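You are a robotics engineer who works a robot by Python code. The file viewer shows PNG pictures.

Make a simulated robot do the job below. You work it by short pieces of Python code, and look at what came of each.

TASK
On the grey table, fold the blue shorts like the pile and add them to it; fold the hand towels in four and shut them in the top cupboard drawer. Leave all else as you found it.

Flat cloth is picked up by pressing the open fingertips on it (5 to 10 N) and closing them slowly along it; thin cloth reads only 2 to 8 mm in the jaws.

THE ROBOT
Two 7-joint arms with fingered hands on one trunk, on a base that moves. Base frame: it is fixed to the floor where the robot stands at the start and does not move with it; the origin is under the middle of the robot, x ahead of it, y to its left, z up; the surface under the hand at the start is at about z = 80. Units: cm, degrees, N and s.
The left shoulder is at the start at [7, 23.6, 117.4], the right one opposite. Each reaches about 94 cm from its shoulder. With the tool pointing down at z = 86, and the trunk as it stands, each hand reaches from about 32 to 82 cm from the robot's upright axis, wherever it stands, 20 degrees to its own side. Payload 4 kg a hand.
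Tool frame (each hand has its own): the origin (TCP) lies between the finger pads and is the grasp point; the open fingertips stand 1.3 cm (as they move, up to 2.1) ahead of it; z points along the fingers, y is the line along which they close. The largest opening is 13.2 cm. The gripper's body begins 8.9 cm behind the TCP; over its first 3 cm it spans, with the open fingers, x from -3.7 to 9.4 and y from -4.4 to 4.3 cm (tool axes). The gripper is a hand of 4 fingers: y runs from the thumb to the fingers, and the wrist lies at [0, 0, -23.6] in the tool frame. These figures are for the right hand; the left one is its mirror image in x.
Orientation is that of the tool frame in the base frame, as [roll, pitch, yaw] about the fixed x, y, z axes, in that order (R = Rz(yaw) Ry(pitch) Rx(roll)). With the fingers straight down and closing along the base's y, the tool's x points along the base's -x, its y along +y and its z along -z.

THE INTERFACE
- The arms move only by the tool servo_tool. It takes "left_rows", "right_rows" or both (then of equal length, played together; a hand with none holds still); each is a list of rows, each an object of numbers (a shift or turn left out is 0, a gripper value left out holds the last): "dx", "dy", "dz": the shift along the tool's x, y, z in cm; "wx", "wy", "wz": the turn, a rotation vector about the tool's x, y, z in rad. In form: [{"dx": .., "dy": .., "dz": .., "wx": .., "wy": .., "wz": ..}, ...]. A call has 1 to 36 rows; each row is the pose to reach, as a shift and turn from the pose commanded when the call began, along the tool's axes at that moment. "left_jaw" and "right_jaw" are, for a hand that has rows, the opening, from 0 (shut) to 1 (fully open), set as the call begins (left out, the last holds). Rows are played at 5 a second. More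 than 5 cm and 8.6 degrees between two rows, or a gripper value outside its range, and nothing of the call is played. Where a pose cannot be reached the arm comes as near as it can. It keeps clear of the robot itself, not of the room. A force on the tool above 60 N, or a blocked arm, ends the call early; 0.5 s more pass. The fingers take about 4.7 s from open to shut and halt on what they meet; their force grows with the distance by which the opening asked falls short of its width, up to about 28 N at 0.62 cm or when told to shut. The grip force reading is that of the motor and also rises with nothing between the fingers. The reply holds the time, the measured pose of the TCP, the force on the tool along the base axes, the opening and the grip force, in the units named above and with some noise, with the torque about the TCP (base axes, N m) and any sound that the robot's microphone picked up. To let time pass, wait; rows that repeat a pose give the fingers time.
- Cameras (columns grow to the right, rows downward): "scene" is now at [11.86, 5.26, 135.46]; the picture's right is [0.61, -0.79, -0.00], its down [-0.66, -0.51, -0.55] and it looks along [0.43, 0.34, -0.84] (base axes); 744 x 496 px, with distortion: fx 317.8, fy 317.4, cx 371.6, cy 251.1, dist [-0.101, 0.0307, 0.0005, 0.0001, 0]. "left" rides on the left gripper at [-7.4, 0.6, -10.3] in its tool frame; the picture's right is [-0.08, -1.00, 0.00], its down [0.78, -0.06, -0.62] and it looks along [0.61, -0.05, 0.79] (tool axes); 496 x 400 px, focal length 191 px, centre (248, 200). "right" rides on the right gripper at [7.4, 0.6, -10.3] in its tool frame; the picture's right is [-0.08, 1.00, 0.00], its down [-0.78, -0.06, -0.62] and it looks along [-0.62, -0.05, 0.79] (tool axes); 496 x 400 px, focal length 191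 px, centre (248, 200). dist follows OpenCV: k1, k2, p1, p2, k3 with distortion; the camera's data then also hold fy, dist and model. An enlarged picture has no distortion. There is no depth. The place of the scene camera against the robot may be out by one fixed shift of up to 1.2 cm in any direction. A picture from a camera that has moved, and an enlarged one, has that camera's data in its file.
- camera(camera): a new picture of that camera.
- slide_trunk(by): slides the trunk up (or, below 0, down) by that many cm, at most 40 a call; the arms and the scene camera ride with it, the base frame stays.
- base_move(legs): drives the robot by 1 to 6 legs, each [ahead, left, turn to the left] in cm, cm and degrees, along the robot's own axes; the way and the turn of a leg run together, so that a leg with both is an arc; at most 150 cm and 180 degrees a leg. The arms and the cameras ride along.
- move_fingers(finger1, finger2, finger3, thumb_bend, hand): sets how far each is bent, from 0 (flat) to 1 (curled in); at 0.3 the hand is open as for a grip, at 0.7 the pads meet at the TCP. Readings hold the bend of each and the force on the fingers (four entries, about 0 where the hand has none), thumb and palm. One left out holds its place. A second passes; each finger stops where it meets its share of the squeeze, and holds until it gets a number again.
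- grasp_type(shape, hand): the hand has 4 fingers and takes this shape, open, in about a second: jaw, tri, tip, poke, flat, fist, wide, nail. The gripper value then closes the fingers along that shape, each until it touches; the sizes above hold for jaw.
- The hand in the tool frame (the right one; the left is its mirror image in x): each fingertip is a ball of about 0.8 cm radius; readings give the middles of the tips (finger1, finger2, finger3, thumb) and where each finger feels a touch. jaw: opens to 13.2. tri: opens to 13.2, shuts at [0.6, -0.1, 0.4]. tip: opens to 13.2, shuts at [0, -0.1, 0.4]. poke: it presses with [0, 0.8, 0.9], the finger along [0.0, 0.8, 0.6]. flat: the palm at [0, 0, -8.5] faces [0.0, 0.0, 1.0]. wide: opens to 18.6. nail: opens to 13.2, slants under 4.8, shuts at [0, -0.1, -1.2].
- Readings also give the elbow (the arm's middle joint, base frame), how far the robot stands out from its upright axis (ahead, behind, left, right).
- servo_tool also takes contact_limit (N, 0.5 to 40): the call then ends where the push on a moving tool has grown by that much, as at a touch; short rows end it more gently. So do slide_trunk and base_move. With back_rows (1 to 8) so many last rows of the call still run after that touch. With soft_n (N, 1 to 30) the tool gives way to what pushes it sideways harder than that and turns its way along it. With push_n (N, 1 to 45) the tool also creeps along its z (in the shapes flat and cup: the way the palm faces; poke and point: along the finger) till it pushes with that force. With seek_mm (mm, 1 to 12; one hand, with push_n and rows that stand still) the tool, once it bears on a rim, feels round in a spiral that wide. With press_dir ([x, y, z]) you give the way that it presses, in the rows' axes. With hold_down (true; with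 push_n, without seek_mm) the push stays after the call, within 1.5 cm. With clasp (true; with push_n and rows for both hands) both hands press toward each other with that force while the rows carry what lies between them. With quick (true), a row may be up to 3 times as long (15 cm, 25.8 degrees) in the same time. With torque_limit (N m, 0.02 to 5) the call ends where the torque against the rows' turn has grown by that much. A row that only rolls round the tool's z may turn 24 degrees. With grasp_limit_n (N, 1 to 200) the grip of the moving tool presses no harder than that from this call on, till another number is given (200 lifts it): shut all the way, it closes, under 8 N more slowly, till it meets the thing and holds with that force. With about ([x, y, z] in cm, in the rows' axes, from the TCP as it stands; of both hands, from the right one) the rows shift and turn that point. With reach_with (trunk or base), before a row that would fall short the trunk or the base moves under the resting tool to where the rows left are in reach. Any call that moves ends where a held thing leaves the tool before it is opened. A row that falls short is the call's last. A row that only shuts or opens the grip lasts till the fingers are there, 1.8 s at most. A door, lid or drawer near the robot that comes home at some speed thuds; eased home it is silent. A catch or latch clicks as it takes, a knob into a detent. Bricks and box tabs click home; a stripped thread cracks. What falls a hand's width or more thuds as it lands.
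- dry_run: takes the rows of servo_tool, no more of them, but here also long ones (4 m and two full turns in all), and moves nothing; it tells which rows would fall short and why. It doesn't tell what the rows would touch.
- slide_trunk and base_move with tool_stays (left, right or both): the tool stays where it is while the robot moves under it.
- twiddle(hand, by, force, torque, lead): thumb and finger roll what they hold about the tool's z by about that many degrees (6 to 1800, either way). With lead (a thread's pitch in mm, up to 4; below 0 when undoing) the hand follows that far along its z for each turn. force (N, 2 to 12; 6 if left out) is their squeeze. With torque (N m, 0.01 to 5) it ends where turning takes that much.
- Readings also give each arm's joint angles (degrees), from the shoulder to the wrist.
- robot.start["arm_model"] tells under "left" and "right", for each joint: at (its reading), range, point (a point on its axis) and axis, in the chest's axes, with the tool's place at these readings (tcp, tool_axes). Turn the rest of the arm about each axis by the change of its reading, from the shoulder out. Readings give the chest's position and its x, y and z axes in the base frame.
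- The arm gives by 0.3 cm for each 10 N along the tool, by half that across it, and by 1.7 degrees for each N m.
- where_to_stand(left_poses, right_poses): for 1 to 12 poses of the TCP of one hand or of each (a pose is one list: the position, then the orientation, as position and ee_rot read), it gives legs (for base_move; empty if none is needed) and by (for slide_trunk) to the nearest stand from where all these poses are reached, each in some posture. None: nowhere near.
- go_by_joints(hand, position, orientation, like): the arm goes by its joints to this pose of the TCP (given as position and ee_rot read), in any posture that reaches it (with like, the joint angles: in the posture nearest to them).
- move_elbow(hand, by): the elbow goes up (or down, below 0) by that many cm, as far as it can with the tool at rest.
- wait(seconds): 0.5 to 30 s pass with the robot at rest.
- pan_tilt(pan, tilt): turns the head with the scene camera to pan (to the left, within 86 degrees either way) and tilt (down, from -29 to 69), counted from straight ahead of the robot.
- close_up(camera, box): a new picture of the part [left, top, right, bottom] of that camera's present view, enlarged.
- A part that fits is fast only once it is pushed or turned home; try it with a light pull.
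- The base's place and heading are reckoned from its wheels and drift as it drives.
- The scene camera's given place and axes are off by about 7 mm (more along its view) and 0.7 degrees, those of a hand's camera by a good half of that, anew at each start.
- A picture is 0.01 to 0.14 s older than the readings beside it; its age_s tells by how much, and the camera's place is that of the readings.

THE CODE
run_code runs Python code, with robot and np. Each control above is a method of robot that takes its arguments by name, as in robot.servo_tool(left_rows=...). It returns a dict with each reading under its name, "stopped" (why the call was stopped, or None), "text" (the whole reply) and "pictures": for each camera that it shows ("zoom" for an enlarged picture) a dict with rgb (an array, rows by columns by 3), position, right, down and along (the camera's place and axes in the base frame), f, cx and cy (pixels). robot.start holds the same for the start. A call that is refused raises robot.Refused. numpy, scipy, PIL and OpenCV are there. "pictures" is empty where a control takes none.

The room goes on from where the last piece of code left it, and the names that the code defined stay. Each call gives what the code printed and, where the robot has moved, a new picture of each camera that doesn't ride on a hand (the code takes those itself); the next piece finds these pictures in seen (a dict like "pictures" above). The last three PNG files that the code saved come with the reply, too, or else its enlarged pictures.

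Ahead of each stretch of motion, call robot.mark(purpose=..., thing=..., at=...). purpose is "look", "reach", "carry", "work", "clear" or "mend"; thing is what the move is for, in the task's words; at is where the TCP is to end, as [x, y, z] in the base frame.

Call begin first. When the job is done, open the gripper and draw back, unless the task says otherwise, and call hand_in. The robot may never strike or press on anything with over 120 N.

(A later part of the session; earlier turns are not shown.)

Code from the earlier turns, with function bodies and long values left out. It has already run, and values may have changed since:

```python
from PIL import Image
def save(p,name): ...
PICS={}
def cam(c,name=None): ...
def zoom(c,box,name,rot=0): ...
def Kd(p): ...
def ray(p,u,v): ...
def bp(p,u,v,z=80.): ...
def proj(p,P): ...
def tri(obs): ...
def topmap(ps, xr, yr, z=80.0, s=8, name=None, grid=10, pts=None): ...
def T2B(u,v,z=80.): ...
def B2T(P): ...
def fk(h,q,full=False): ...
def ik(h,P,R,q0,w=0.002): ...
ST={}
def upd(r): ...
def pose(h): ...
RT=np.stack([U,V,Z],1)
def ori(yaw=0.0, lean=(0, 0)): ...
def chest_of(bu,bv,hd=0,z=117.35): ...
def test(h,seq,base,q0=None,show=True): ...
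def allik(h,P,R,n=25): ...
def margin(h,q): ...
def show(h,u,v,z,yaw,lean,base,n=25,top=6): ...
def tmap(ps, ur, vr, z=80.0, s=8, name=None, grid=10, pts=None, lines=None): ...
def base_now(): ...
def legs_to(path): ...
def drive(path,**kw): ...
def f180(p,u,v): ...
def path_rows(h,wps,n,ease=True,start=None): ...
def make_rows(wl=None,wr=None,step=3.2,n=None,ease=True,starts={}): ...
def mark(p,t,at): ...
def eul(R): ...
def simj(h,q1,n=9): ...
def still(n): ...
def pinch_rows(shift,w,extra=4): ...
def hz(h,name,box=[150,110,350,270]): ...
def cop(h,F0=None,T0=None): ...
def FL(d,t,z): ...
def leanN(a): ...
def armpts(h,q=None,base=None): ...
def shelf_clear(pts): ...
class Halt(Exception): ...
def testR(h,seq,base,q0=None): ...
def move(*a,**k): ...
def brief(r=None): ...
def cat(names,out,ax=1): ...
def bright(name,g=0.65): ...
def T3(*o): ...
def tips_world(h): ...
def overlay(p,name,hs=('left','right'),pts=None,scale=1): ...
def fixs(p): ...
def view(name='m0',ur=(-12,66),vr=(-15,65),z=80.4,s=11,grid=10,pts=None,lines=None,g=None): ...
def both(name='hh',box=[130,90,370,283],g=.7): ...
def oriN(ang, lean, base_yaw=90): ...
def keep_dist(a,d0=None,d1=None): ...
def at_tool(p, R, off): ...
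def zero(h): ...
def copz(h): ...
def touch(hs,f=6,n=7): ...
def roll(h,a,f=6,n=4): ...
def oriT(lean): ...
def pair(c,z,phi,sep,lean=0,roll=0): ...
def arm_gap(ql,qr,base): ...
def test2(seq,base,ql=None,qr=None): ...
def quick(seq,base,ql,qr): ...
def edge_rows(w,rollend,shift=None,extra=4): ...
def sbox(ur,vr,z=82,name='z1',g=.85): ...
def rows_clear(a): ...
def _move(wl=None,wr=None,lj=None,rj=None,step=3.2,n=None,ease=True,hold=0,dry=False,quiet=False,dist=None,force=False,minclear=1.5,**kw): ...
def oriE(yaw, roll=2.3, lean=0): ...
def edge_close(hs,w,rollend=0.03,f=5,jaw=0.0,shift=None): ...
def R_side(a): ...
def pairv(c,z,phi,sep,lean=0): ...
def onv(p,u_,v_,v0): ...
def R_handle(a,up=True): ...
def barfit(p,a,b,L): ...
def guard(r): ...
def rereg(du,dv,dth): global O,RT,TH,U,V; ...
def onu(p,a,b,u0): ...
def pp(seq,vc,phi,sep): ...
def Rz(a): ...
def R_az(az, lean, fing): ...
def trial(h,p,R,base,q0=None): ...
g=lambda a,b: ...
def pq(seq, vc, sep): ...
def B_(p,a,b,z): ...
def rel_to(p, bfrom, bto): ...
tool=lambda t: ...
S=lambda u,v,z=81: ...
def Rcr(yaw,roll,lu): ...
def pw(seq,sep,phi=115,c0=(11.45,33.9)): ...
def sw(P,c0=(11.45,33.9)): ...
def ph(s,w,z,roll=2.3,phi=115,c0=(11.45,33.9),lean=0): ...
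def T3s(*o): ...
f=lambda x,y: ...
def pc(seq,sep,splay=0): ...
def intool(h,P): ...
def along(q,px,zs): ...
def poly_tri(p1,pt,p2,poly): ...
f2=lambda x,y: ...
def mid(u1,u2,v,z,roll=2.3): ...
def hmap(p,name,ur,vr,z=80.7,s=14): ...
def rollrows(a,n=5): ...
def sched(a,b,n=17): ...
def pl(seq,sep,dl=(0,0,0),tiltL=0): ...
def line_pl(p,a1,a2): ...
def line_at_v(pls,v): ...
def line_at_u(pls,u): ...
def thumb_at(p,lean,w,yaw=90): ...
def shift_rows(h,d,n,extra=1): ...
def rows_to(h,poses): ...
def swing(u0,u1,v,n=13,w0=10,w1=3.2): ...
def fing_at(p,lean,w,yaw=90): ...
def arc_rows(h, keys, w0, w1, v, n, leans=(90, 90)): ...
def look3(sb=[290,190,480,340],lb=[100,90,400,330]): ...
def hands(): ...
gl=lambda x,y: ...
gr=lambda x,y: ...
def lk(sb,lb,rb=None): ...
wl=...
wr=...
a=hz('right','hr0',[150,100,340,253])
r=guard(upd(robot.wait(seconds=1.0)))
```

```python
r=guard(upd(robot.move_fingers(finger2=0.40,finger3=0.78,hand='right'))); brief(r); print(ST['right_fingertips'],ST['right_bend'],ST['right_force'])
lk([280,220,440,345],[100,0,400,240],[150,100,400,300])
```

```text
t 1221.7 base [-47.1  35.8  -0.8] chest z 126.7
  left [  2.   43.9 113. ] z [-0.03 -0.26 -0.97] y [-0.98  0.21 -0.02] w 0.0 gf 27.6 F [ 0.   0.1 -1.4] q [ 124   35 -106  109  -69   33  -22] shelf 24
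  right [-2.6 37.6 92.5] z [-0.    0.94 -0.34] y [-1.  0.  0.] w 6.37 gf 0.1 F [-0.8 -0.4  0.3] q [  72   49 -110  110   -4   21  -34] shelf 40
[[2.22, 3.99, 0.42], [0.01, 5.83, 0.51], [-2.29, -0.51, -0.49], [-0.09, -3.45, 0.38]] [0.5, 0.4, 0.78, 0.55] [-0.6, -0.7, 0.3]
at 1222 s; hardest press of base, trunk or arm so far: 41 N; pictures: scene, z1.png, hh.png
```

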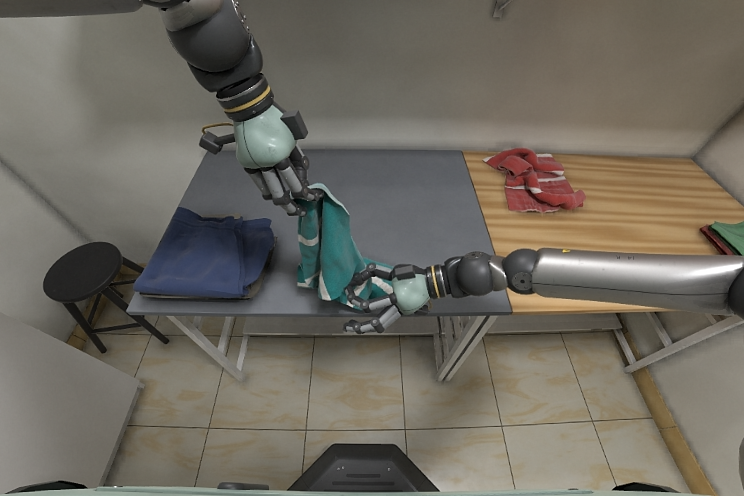

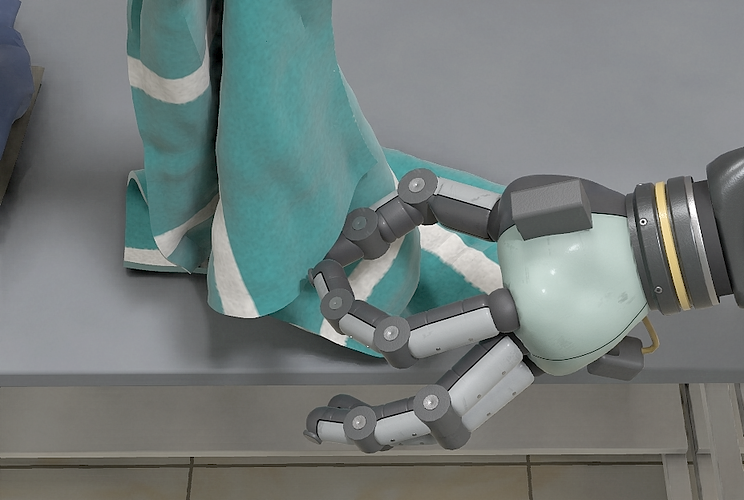

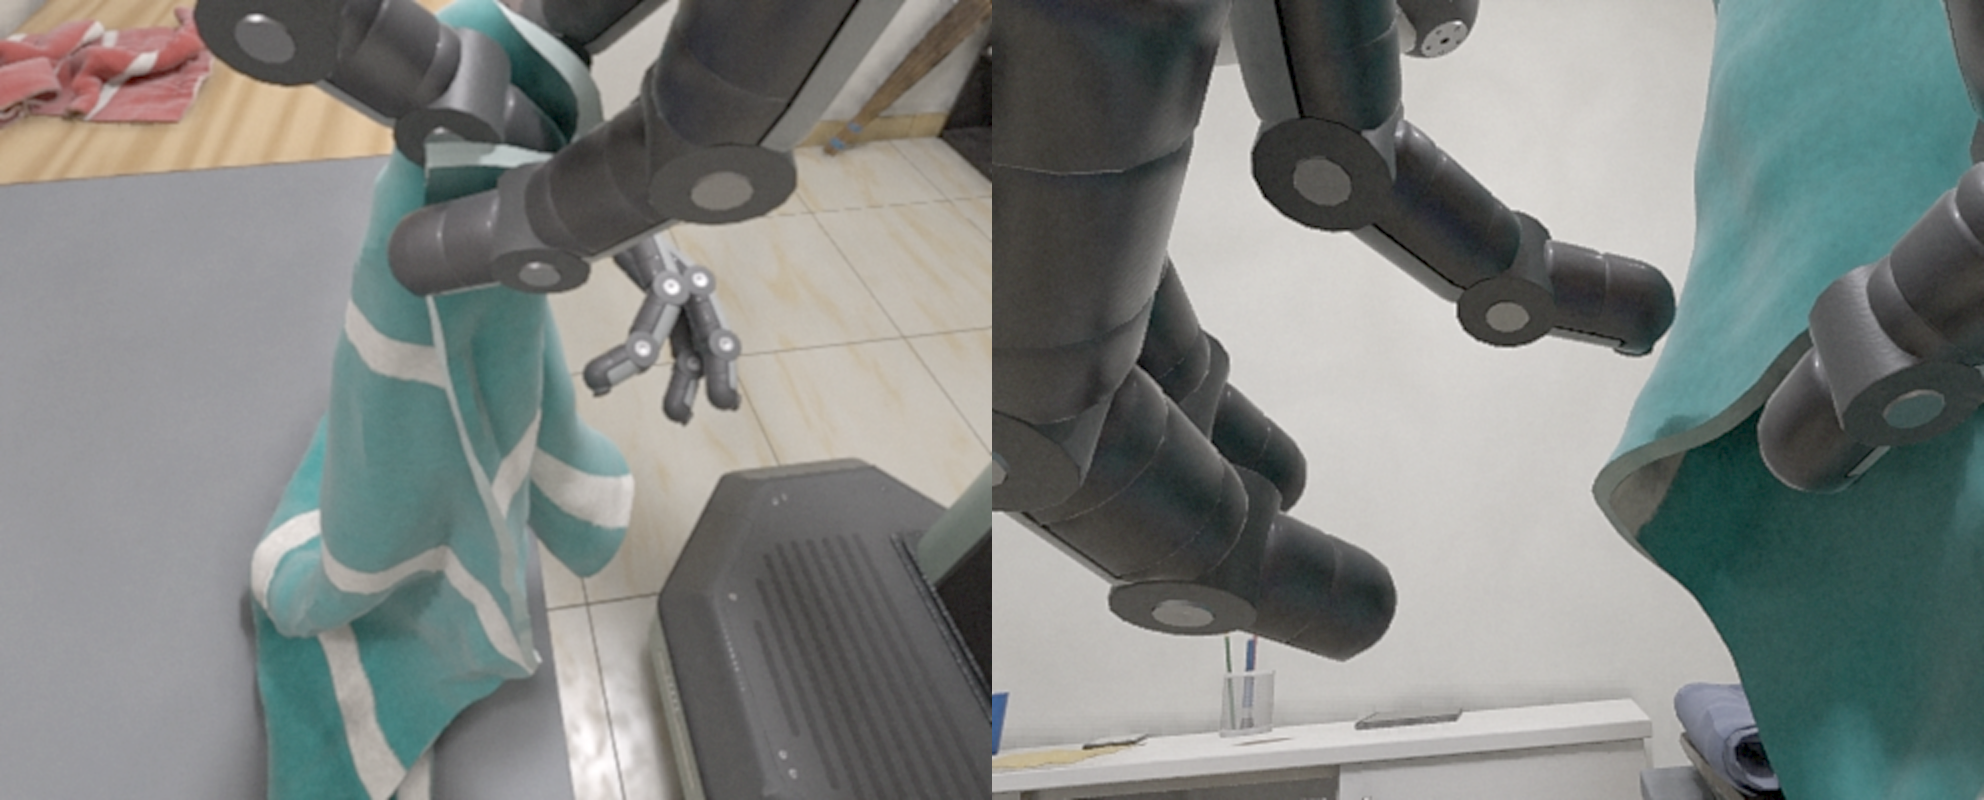

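```python
wr=[((-2.5,33,91),R_az(90,72,90)),((-1.5,27,91),R_az(90,72,90))]
mark('clear','teal hand towel',(-1.5,27,91))
move(wr=wr,rj=0.3,step=1.8)
lk([280,200,420,325],[100,0,400,240],[150,100,340,253])
```

```text
t 1224.1 base [-47.1  35.8  -0.8] chest z 126.7
  left [  2.   43.9 113. ] z [-0.03 -0.26 -0.97] y [-0.98  0.21 -0.02] w 0.0 gf 27.9 F [ 0.1  0.2 -1.3] q [ 124   35 -106  109  -69   33  -22] shelf 24
  right [-1.5 27.  91. ] z [-0.    0.95 -0.31] y [-1. -0.  0.] w 4.03 gf 0.1 F [-0.8 -0.4  0.3] q [  72   60 -111  104   -6   37  -40] shelf 41
at 1224 s; hardest press of base, trunk or arm so far: 41 N; pictures: scene, z1.png, hh.png
```

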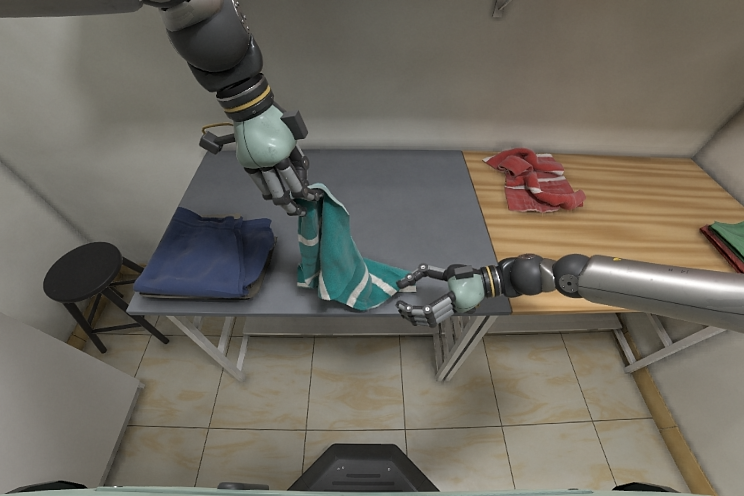

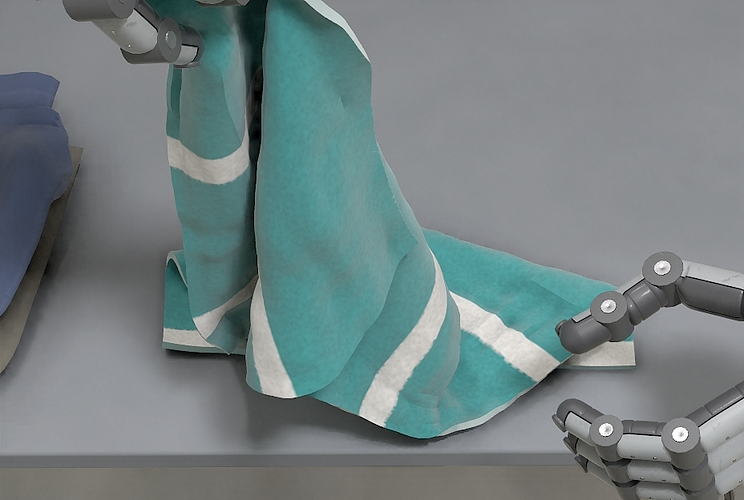

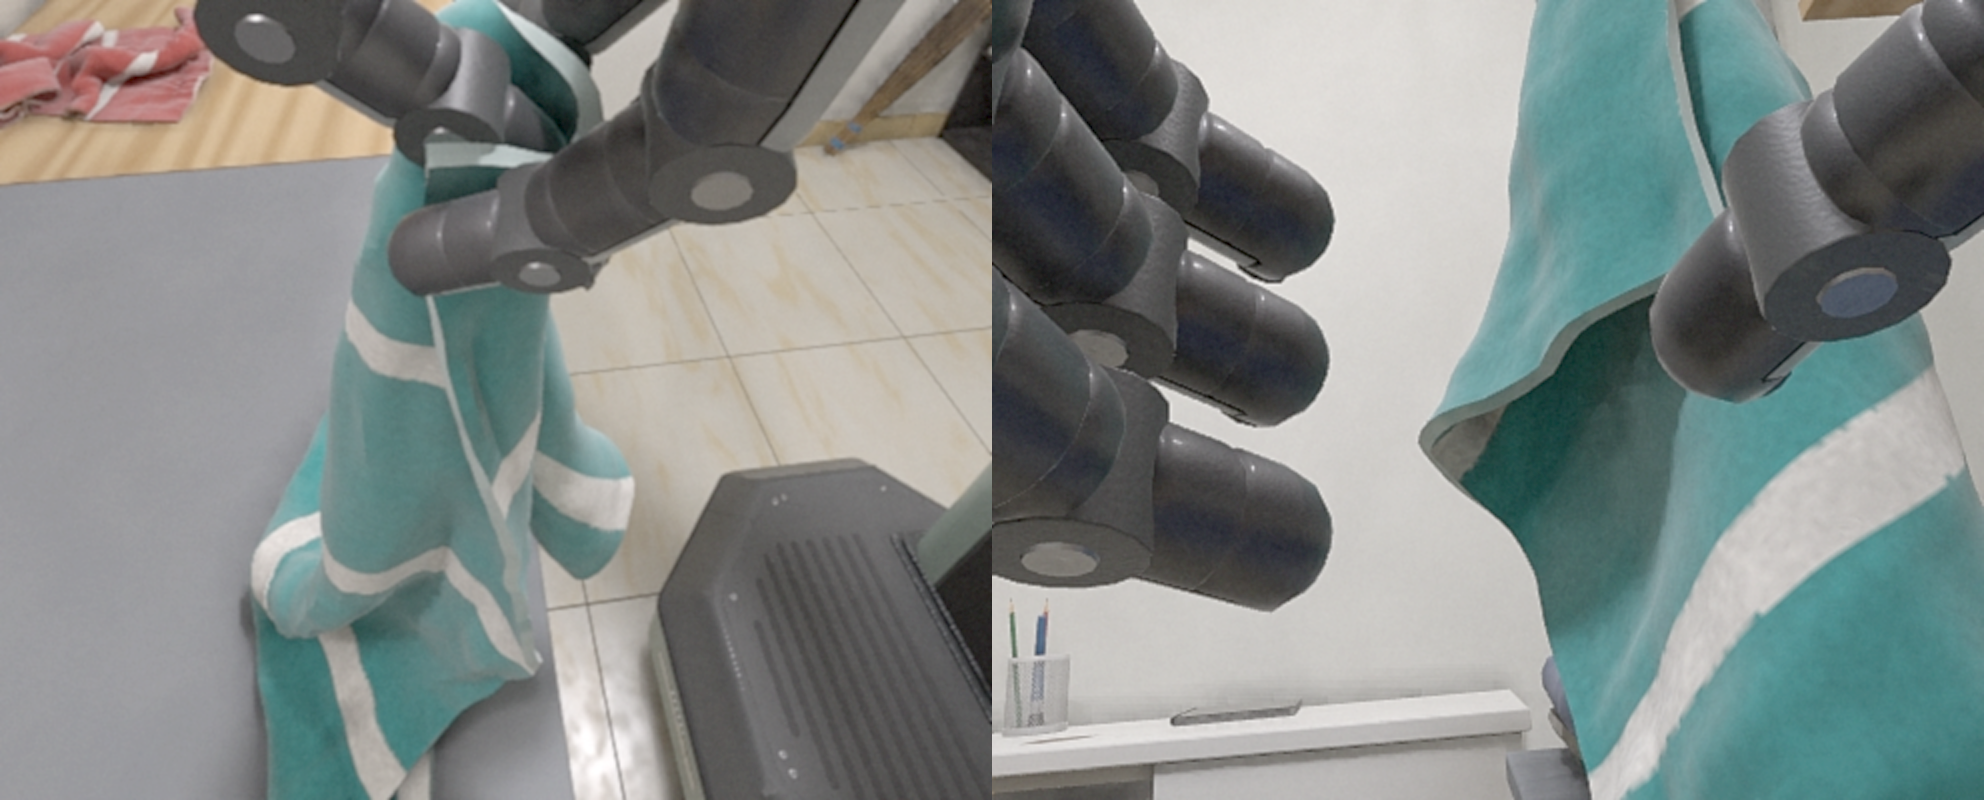

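```python
hr,hl,z1=PICS['hr'],PICS['hl'],PICS['z1']
sh=[(315,0),(350,30),(370,62),(372,110),(378,145),(395,185),(412,215),(422,238)]
lo=[(422,238),(400,268),(378,300),(355,340),(335,380),(300,397),(260,395),(247,380)]
for q in [(1675,10),(1680,100),(1700,160),(1717,205),(1735,255)]: print('S',q,poly_tri(hr,gr(*q),z1,sh))
for q in [(1735,255),(1665,283),(1585,320),(1545,372),(1480,402),(1425,435)]: print('L',q,poly_tri(hr,gr(*q),z1,lo))
# main body ridge
for q in [(1925,375),(1960,470),(1800,480),(1700,610)]: print('M',q,poly_tri(hr,gr(*q),z1,[(425,240),(443,280),(430,325),(400,365),(372,420)]))
q=fixs(zoom('scene',[325,205,385,285],'z2')); bright('z2',.7)
```

```text
S (1675, 10) (array([  5. ,  37.2, 102.3]), 0.01, array([375., 126.]))
S (1680, 100) (array([ 4.6, 36.5, 99.3]), 0.0, array([391., 177.]))
S (1700, 160) (array([ 4.6, 36. , 97.4]), 0.01, array([404., 200.]))
S (1717, 205) (array([ 4.7, 35.6, 96. ]), 0.01, array([412., 216.]))
S (1735, 255) (array([ 4.8, 35.3, 94.7]), 0.01, array([418., 229.]))
L (1735, 255) (array([ 4.6, 35.1, 94.5]), 0.15, array([422., 238.]))
L (1665, 283) (array([ 3.3, 35.9, 94.3]), 0.0, array([407., 258.]))
L (1585, 320) (array([ 1.6, 37. , 93.9]), 0.01, array([384., 291.]))
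L (1545, 372) (array([ 0.7, 37.8, 93. ]), 0.0, array([367., 318.]))
L (1480, 402) (array([-0.9, 38.7, 92.5]), 0.0, array([350., 350.]))
L (1425, 435) (array([-2.3, 39.5, 92. ]), 0.0, array([334., 381.]))
M (1925, 375) (array([ 7.5, 34.7, 91.2]), 0.66, array([425., 240.]))
M (1960, 470) (array([ 8.2, 34.9, 89.5]), 0.24, array([425., 240.]))
M (1800, 480) (array([ 4.9, 34.1, 89.6]), 0.02, array([441., 286.]))
M (1700, 610) (array([ 2.9, 35.3, 87.4]), 0.01, array([420., 338.]))
at 1224 s; hardest press of base, trunk or arm so far: 41 N; pictures: z2.png
```

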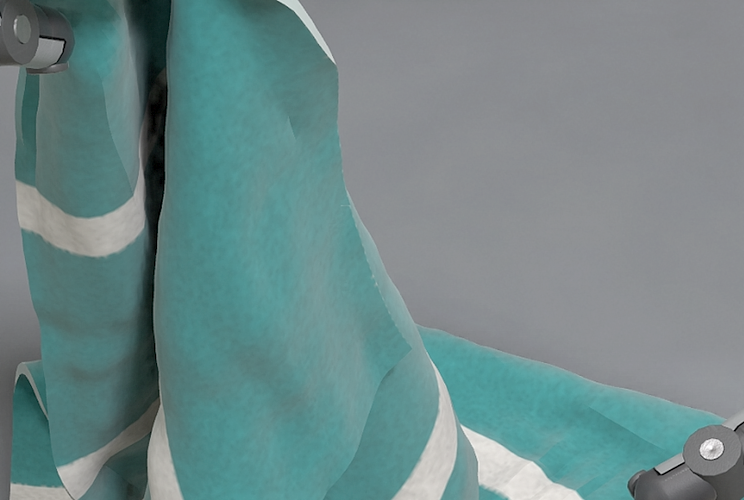

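```python
wl=[((0,44,113),ori(30,(-5,-14)))]
wr=[((-1,25,95),R_az(90,72,90))]
mark('mend','teal hand towel',(0,44,113))
move(wl=wl,wr=wr,step=1.6)
lk([280,200,420,325],[100,0,400,240],[150,100,340,253])
```

```text
t 1228.4 base [-47.1  35.8  -0.8] chest z 126.7
  left [ -0.  44. 113.] z [-0.09 -0.24 -0.97] y [-0.51  0.84 -0.16] w 0.0 gf 27.9 F [-0.1  0.  -1.1] q [ 128   34 -110  110  -67   38  -68] shelf 25
  right [-1. 25. 95.] z [-0.    0.95 -0.3 ] y [-1.  0.  0.] w 4.03 gf 0.1 F [-0.8 -0.4  0.3] q [  77   64 -112  107   -8   39  -37] shelf 39
at 1229 s; hardest press of base, trunk or arm so far: 41 N; pictures: scene, z1.png, hh.png
```

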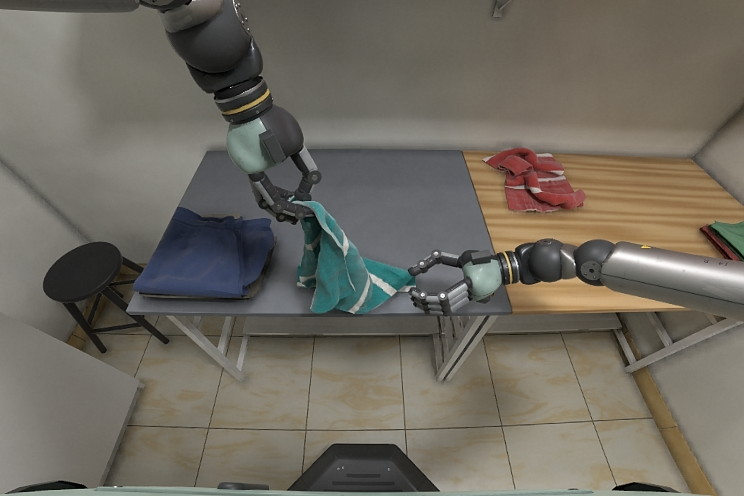

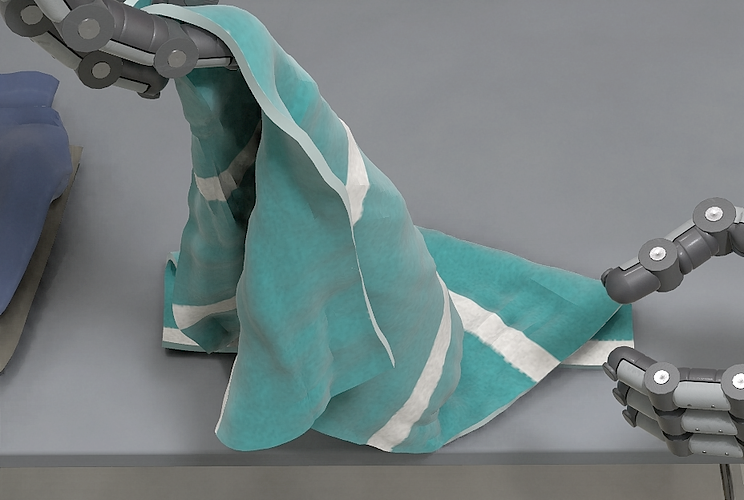

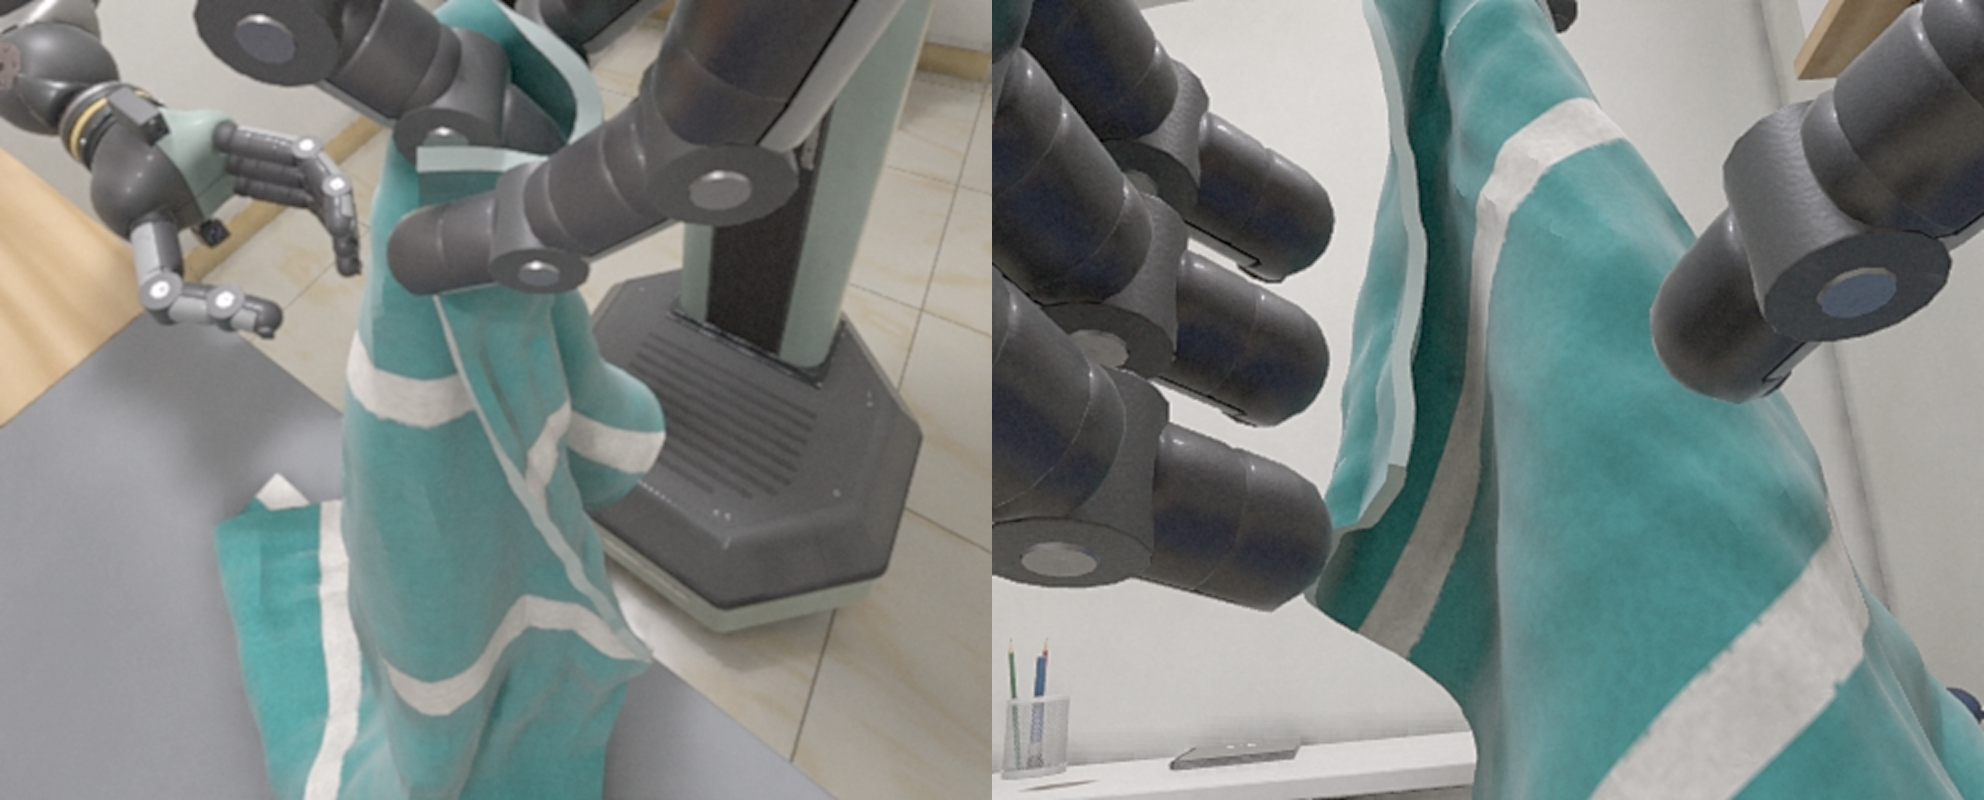

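```python
hr,hl,z1=PICS['hr'],PICS['hl'],PICS['z1']
sh=[(300,140),(345,192),(353,230),(362,280),(375,325),(393,364)]
lo=[(393,364),(360,383),(330,400),(310,428),(275,448),(240,450),(217,432)]
for q in [(1400,130),(1415,230),(1408,320),(1402,400),(1398,466)]: print('S',q,poly_tri(hr,gr(*q),z1,sh))
for q in [(1398,466),(1385,505),(1365,525),(1335,532),(1312,595)]: print('L',q,poly_tri(hr,gr(*q),z1,lo))
for q in [(1490,300),(1497,450),(1500,600)]: print('M',[onv(hr,*gr(*q),v0) for v0 in (36,38,40,42)])
for q in [(1830,530),(1700,700),(1590,110),(1500,190)]: print('M',q,poly_tri(hr,gr(*q),z1,[(345,125),(358,200),(420,240),(448,300),(430,375),(380,440)]))
```

```text
S (1400, 130) (array([ -2. ,  37.9, 104.8]), 0.01, array([350., 214.]))
S (1415, 230) (array([ -1.8,  37.8, 101.7]), 0.01, array([358., 255.]))
S (1408, 320) (array([-2.1, 37.5, 99.1]), 0.0, array([366., 295.]))
S (1402, 400) (array([-2.3, 37.2, 96.9]), 0.01, array([376., 327.]))
S (1398, 466) (array([-2.5, 36.8, 95.2]), 0.02, array([386., 349.]))
L (1398, 466) (array([-2.8, 36.5, 95. ]), 0.35, array([393., 364.]))
L (1385, 505) (array([-2.8, 36.6, 94.3]), 0.01, array([392., 365.]))
L (1365, 525) (array([-3.4, 37.7, 94. ]), 0.0, array([367., 379.]))
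L (1335, 532) (array([-4.3, 39. , 94.1]), 0.0, array([339., 395.]))
L (1312, 595) (array([-5.6, 44.5, 92.9]), 0.0, array([220., 434.]))
M [array([-0., 36., 99.]), array([ 0.1, 38. , 99.6]), array([  0.3,  40. , 100.3]), array([  0.4,  42. , 101. ])]
M [array([-0.2, 36. , 95.3]), array([-0. , 38. , 95.7]), array([ 0.1, 40. , 96. ]), array([ 0.2, 42. , 96.4])]
M [array([-0.4, 36. , 92. ]), array([-0.3, 38. , 92.1]), array([-0.2, 40. , 92.1]), array([-0.1, 42. , 92.2])]
M (1830, 530) (array([ 8.2, 38.5, 93.1]), 0.02, array([357., 197.]))
M (1700, 700) (array([ 3.2, 33.9, 89.8]), 0.02, array([446., 309.]))
M (1590, 110) (array([  3.2,  38.1, 104.9]), 0.37, array([345., 125.]))
M (1500, 190) (array([  0.6,  37.8, 102.7]), 0.03, array([357., 197.]))
at 1229 s; hardest press of base, trunk or arm so far: 41 N; pictures: none, as the robot has not moved
```

```python
wr=[((-2.8,31,98.2),R_az(91,78,90)),((-3.2,36.5,98.5),R_az(92,80,90)),((-3.5,39.7,98.4),R_az(93,80,90))]
mark('reach','teal hand towel',(-3.5,39.7,98.4))
move(wr=wr,rj=0.33,step=1.8)
lk([290,230,410,325],[100,60,400,300],[150,100,340,253])
```

```text
t 1231.2 base [-47.1  35.8  -0.8] chest z 126.7
  left [ -0.   44.1 113. ] z [-0.09 -0.24 -0.97] y [-0.51  0.84 -0.16] w 0.0 gf 27.9 F [-0.3  0.1 -1.1] q [ 128   34 -110  110  -66   38  -68] shelf 25
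  right [-3.5 39.7 98.4] z [-0.05  0.98 -0.18] y [-1.   -0.05 -0.  ] w 4.36 gf 0.0 F [-0.8 -0.4  0.2] q [  72   49 -107  112    0   27  -32] shelf 40
at 1233 s; hardest press of base, trunk or arm so far: 41 N; pictures: scene, z1.png, hh.png
```

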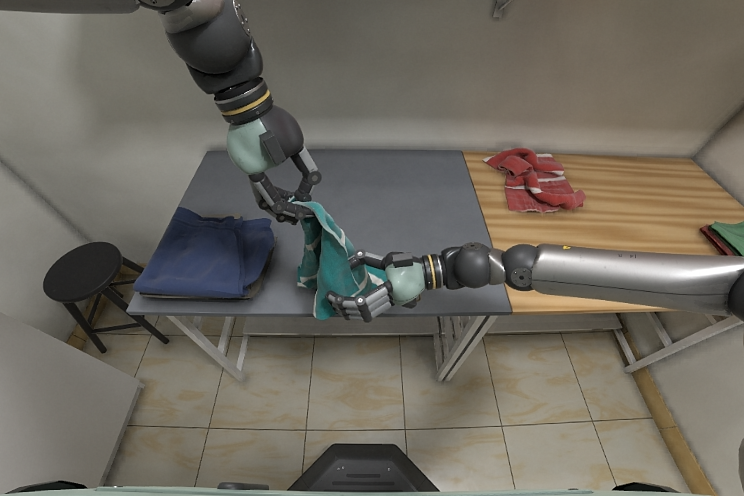

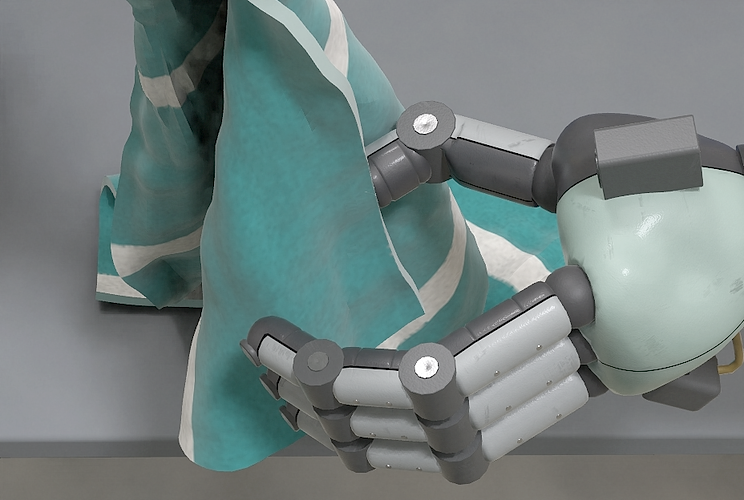

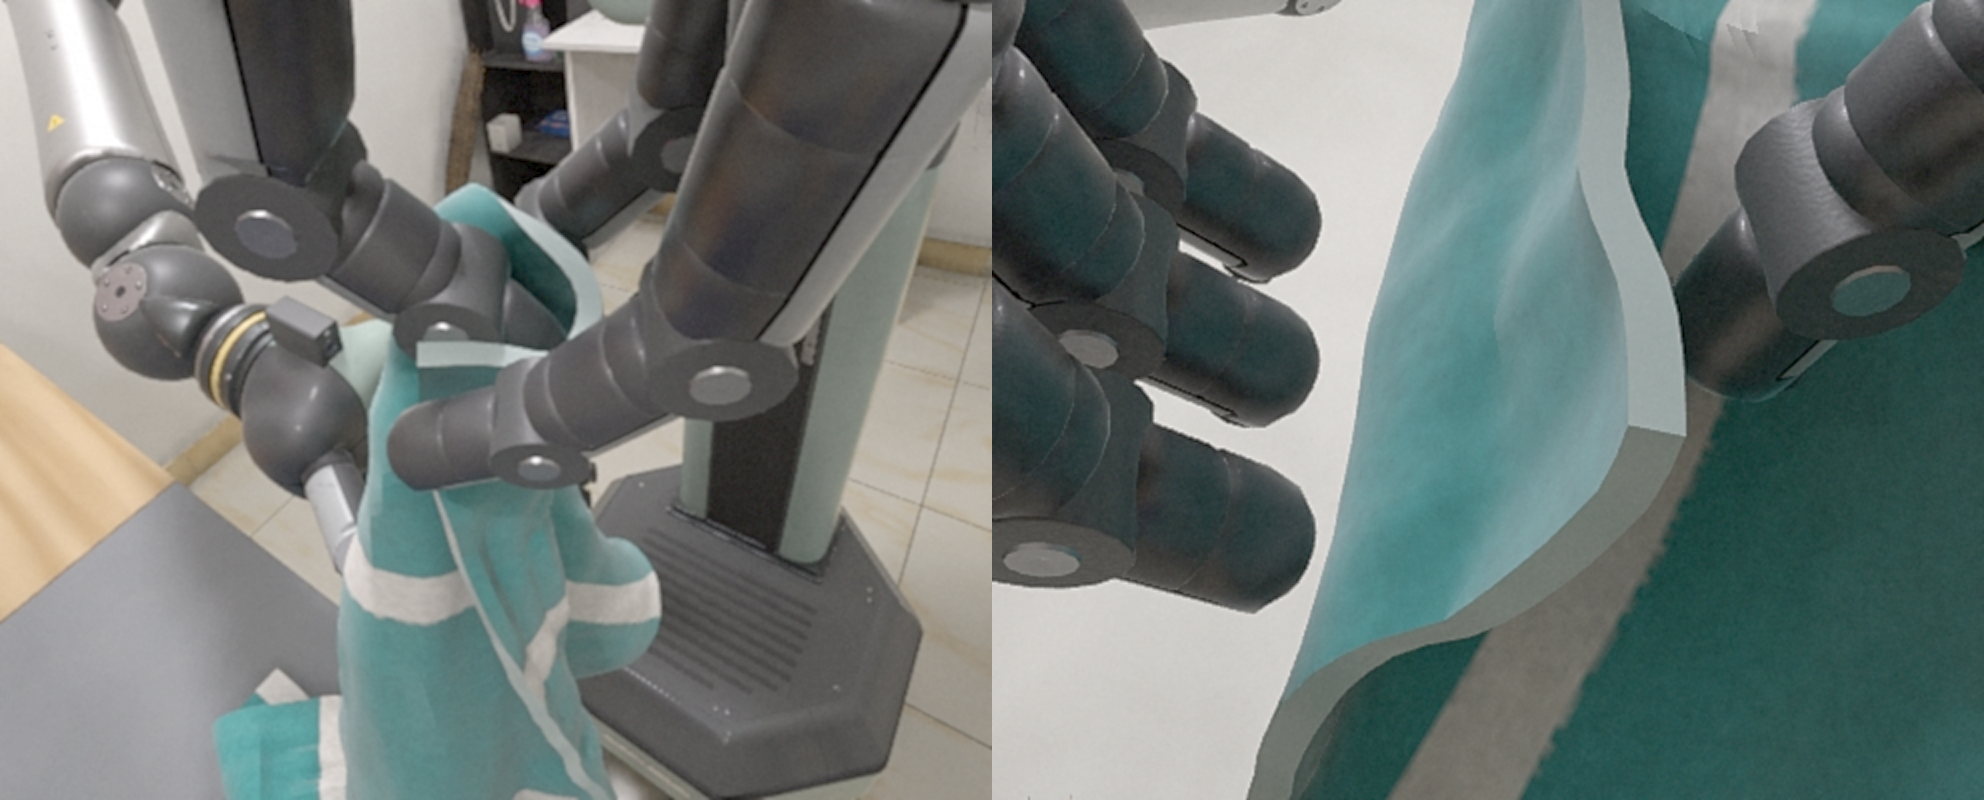

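```python
hr,hl,z1=PICS['hr'],PICS['hl'],PICS['z1']
sh=[(330,60),(352,100),(362,150),(378,205),(395,255),(425,314)]
X,e=tri([(hr,*gr(1630,428)),(z1,424,315)]); print(B2T(X).round(1),e,intool('right',X))
for q in [(1600,60),(1600,170),(1645,290)]:
    b=poly_tri(hr,gr(*q),z1,sh); print(q,b,intool('right',T2B(*b[0])))
```

```text
[-2.6 35.5 95.2] [0.3496114994603114, 0.34961149946031506] [ 3.9 -0.6 -3.6]
(1600, 60) (array([ -1.8,  37.1, 100.2]), 0.01, array([378., 205.])) [-1.3 -1.5 -3. ]
(1600, 170) (array([-2.1, 36.7, 98.5]), 0.01, array([390., 240.])) [ 0.5 -1.2 -3.1]
(1645, 290) (array([-1.8, 36.6, 97.1]), 0.01, array([396., 257.])) [ 1.9 -1.5 -2.9]
at 1233 s; hardest press of base, trunk or arm so far: 41 N; pictures: none, as the robot has not moved
```

```python
r=guard(upd(robot.servo_tool(right_rows=shift_rows('right',(0.2,-0.6,0),3,6),right_jaw=0.0))); brief(r); print(ST['right_fingertips'])
lk([290,230,410,325],[130,100,350,277],[150,100,340,253])
wl=[((1,46,119),ori(55,(8,-12))),((4,47,125),ori(80,(25,-5))),((6,45.5,129.5),ori(90,(50,0)))]
wr=[((-1,33,108),R_az(75,62,100)),((3,27,121),ori(88,(28,20))),((6,25.5,129.5),ori(90,(50,0)))]
for w in wr: print((RT.T@w[1]).T.round(2).tolist())
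```

```text
t 1235.3 base [-47.1  35.8  -0.8] chest z 126.7
  left [ -0.   44.1 113. ] z [-0.09 -0.24 -0.97] y [-0.51  0.84 -0.16] w 0.0 gf 27.4 F [-0.3  0.1 -1.2] q [ 128   34 -110  110  -66   38  -68] shelf 25
  right [-3.3 39.1 98.4] z [-0.05  0.98 -0.18] y [-1.   -0.05 -0.  ] w 0.0 gf 0.2 F [-0.8 -0.5  0.2] q [  72   50 -107  111    0   28  -32] shelf 40
[[2.32, 0.68, 0.49], [0.02, 0.74, 0.69], [-2.36, 0.15, 0.58], [0.02, -1.24, 0.49]]
[[-0.04, -0.47, -0.87], [-1.0, 0.09, 0.0], [0.23, 0.85, -0.47]]
[[0.05, -0.94, -0.34], [-0.89, 0.12, -0.45], [0.46, 0.33, -0.83]]
[[-0.0, -1.0, -0.0], [-0.64, 0.0, -0.77], [0.77, 0.0, -0.64]]
at 1237 s; hardest press of base, trunk or arm so far: 41 N; pictures: scene, z1.png, hh.png
```

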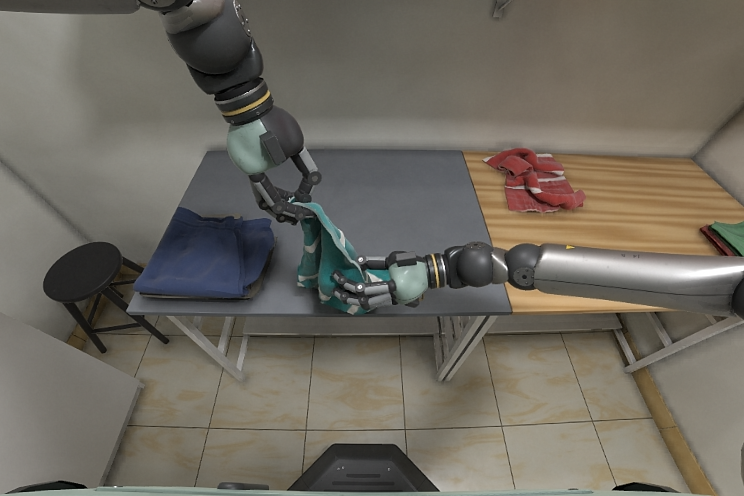

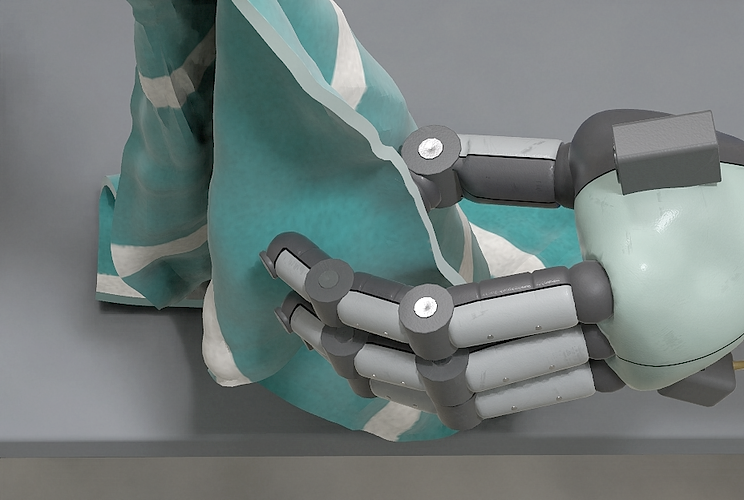

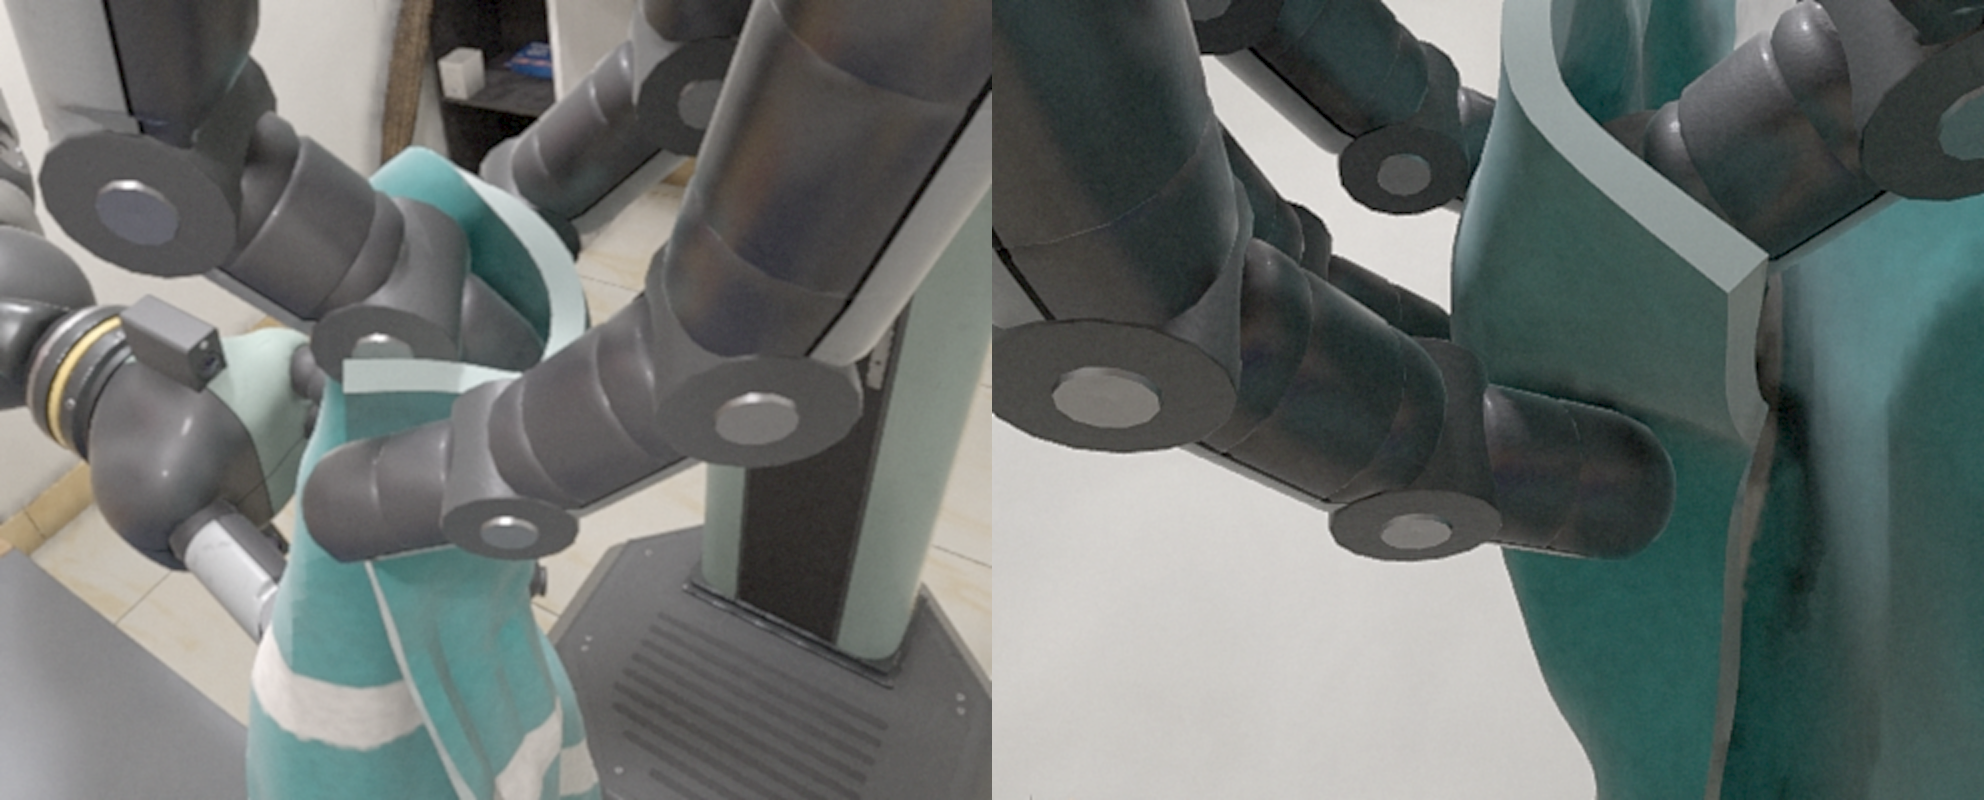

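```python
wl=[((1,45.5,119),ori(55,(8,-12))),((4,46,125),ori(80,(25,-5))),((6,45,129.5),ori(90,(50,0)))]
wr=[((-1,34,108),R_az(78,60,98)),((3,28,121),ori(88,(28,20))),((6,26,129.5),ori(90,(50,0)))]
move(wl=wl,wr=wr,step=3,dry=True)
mark('work','teal hand towel',(6,35.5,129.5))
move(wl=wl,wr=wr,step=3)
print(ST['left_fingertips'],ST['right_fingertips'])
hands()
```

```text
dry 21 shelf 21.2 ['every row is in reach']
t 1241.3 base [-47.1  35.8  -0.8] chest z 126.7
  left [  5.9  44.7 129.6] z [ 0.76 -0.01 -0.64] y [-0.64  0.01 -0.76] w 0.0 gf 27.6 F [-2.  -7.9 -0.3] q [ 152   28 -108  127  -74    2    8] shelf 22
  right [  6.   26.2 129.6] z [ 0.76  0.   -0.64] y [-0.64  0.   -0.76] w 0.0 gf 27.8 F [ 0.6  8.  -0.2] q [ 153   26 -108  126  -72    2    7] shelf 22
[[-2.3, -1.3, -0.21], [0.03, 1.51, 0.8], [2.33, -1.09, -0.05], [-0.07, 0.17, -0.06]] [[2.32, -0.9, -0.08], [0.03, 1.1, 0.68], [-2.22, -0.94, 0.0], [-0.06, -0.6, 0.28]]
at 1243 s; hardest press of base, trunk or arm so far: 41 N; pictures: scene, hh.png
```

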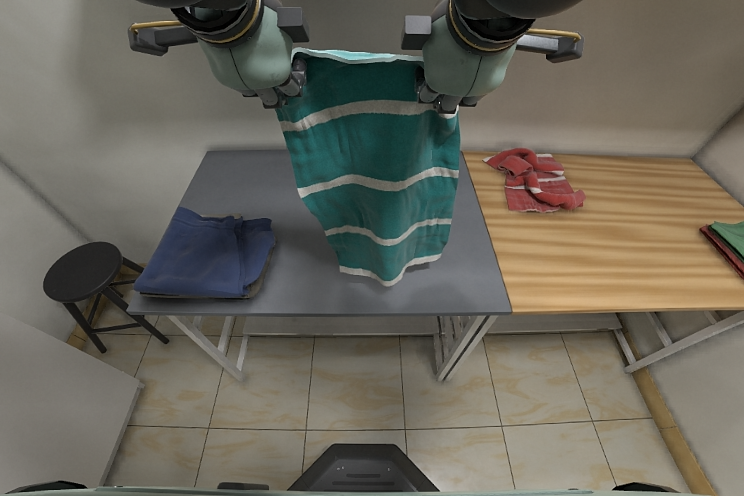

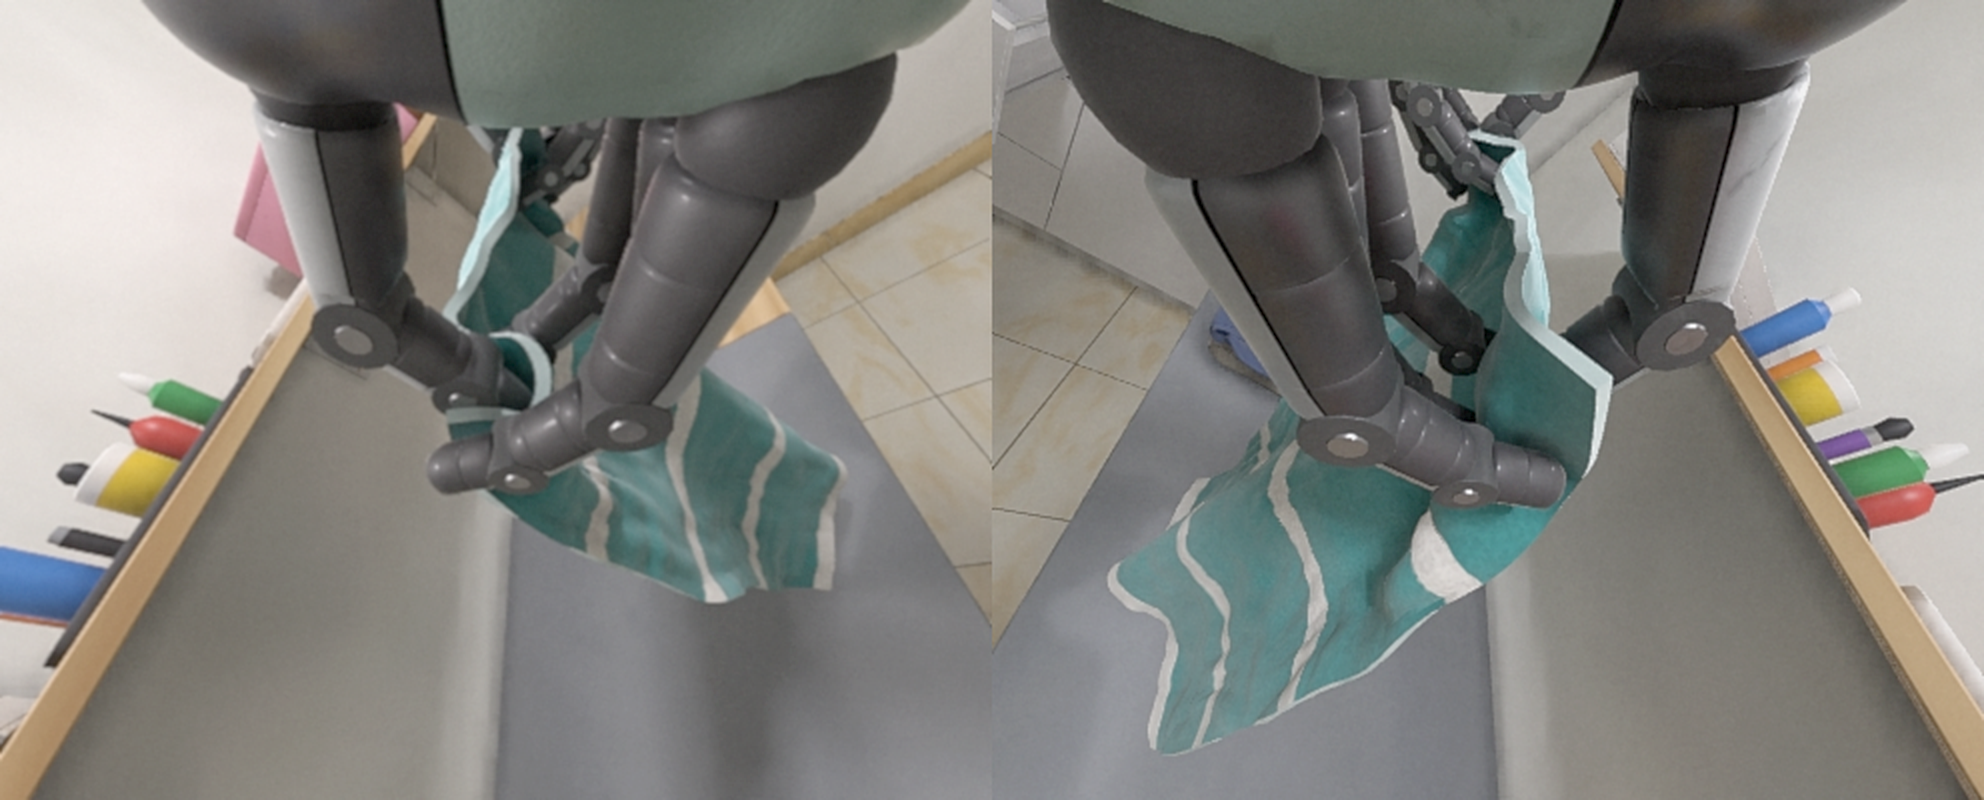

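```python
ps=fixs(cam('scene')); cl,cr=PICS['cl'],PICS['cr']
fr=lambda x,y:f2(x-992,y)
print('L1',T3((ps,281,127),(cl,*f2(598,560))));print('L2',T3((ps,299,193),(cl,*f2(714,600))));print('L3',T3((ps,326,233),(cl,*f2(762,588))));print('L4',T3((ps,340,269),(cl,*f2(826,590))))
print('R1',T3((ps,457,112),(cr,*fr(1465,595))));print('R2',T3((ps,459,173),(cr,*fr(1288,710))));print('R3',T3((ps,451,221),(cr,*fr(1203,745))));print('R4',T3((ps,441,256),(cr,*fr(1158,750))))
both('hh',box=[130,90,370,283])
q=zoom('scene',[260,20,480,170],'z1'); bright('z1',.7)
```

```text
L1 (array([  8.9,  46.7, 120.8]), array([0.1, 0.1]))
L2 (array([  9.6,  46.1, 107.6]), array([0.2, 0.2]))
L3 (array([10.7, 42.7, 95.4]), array([0., 0.]))
L4 (array([ 8.9, 40.7, 84.5]), array([0.3, 0.3]))
R1 (array([ 10.1,  21.7, 123.5]), array([1., 1.]))
R2 (array([ 10.5,  18.7, 111.4]), array([0.5, 0.5]))
R3 (array([12. , 17.2, 97.8]), array([0.6, 0.6]))
R4 (array([13.7, 16.7, 83.7]), array([0.9, 0.9]))
at 1245 s; hardest press of base, trunk or arm so far: 41 N; pictures: hh.png, z1.png
```

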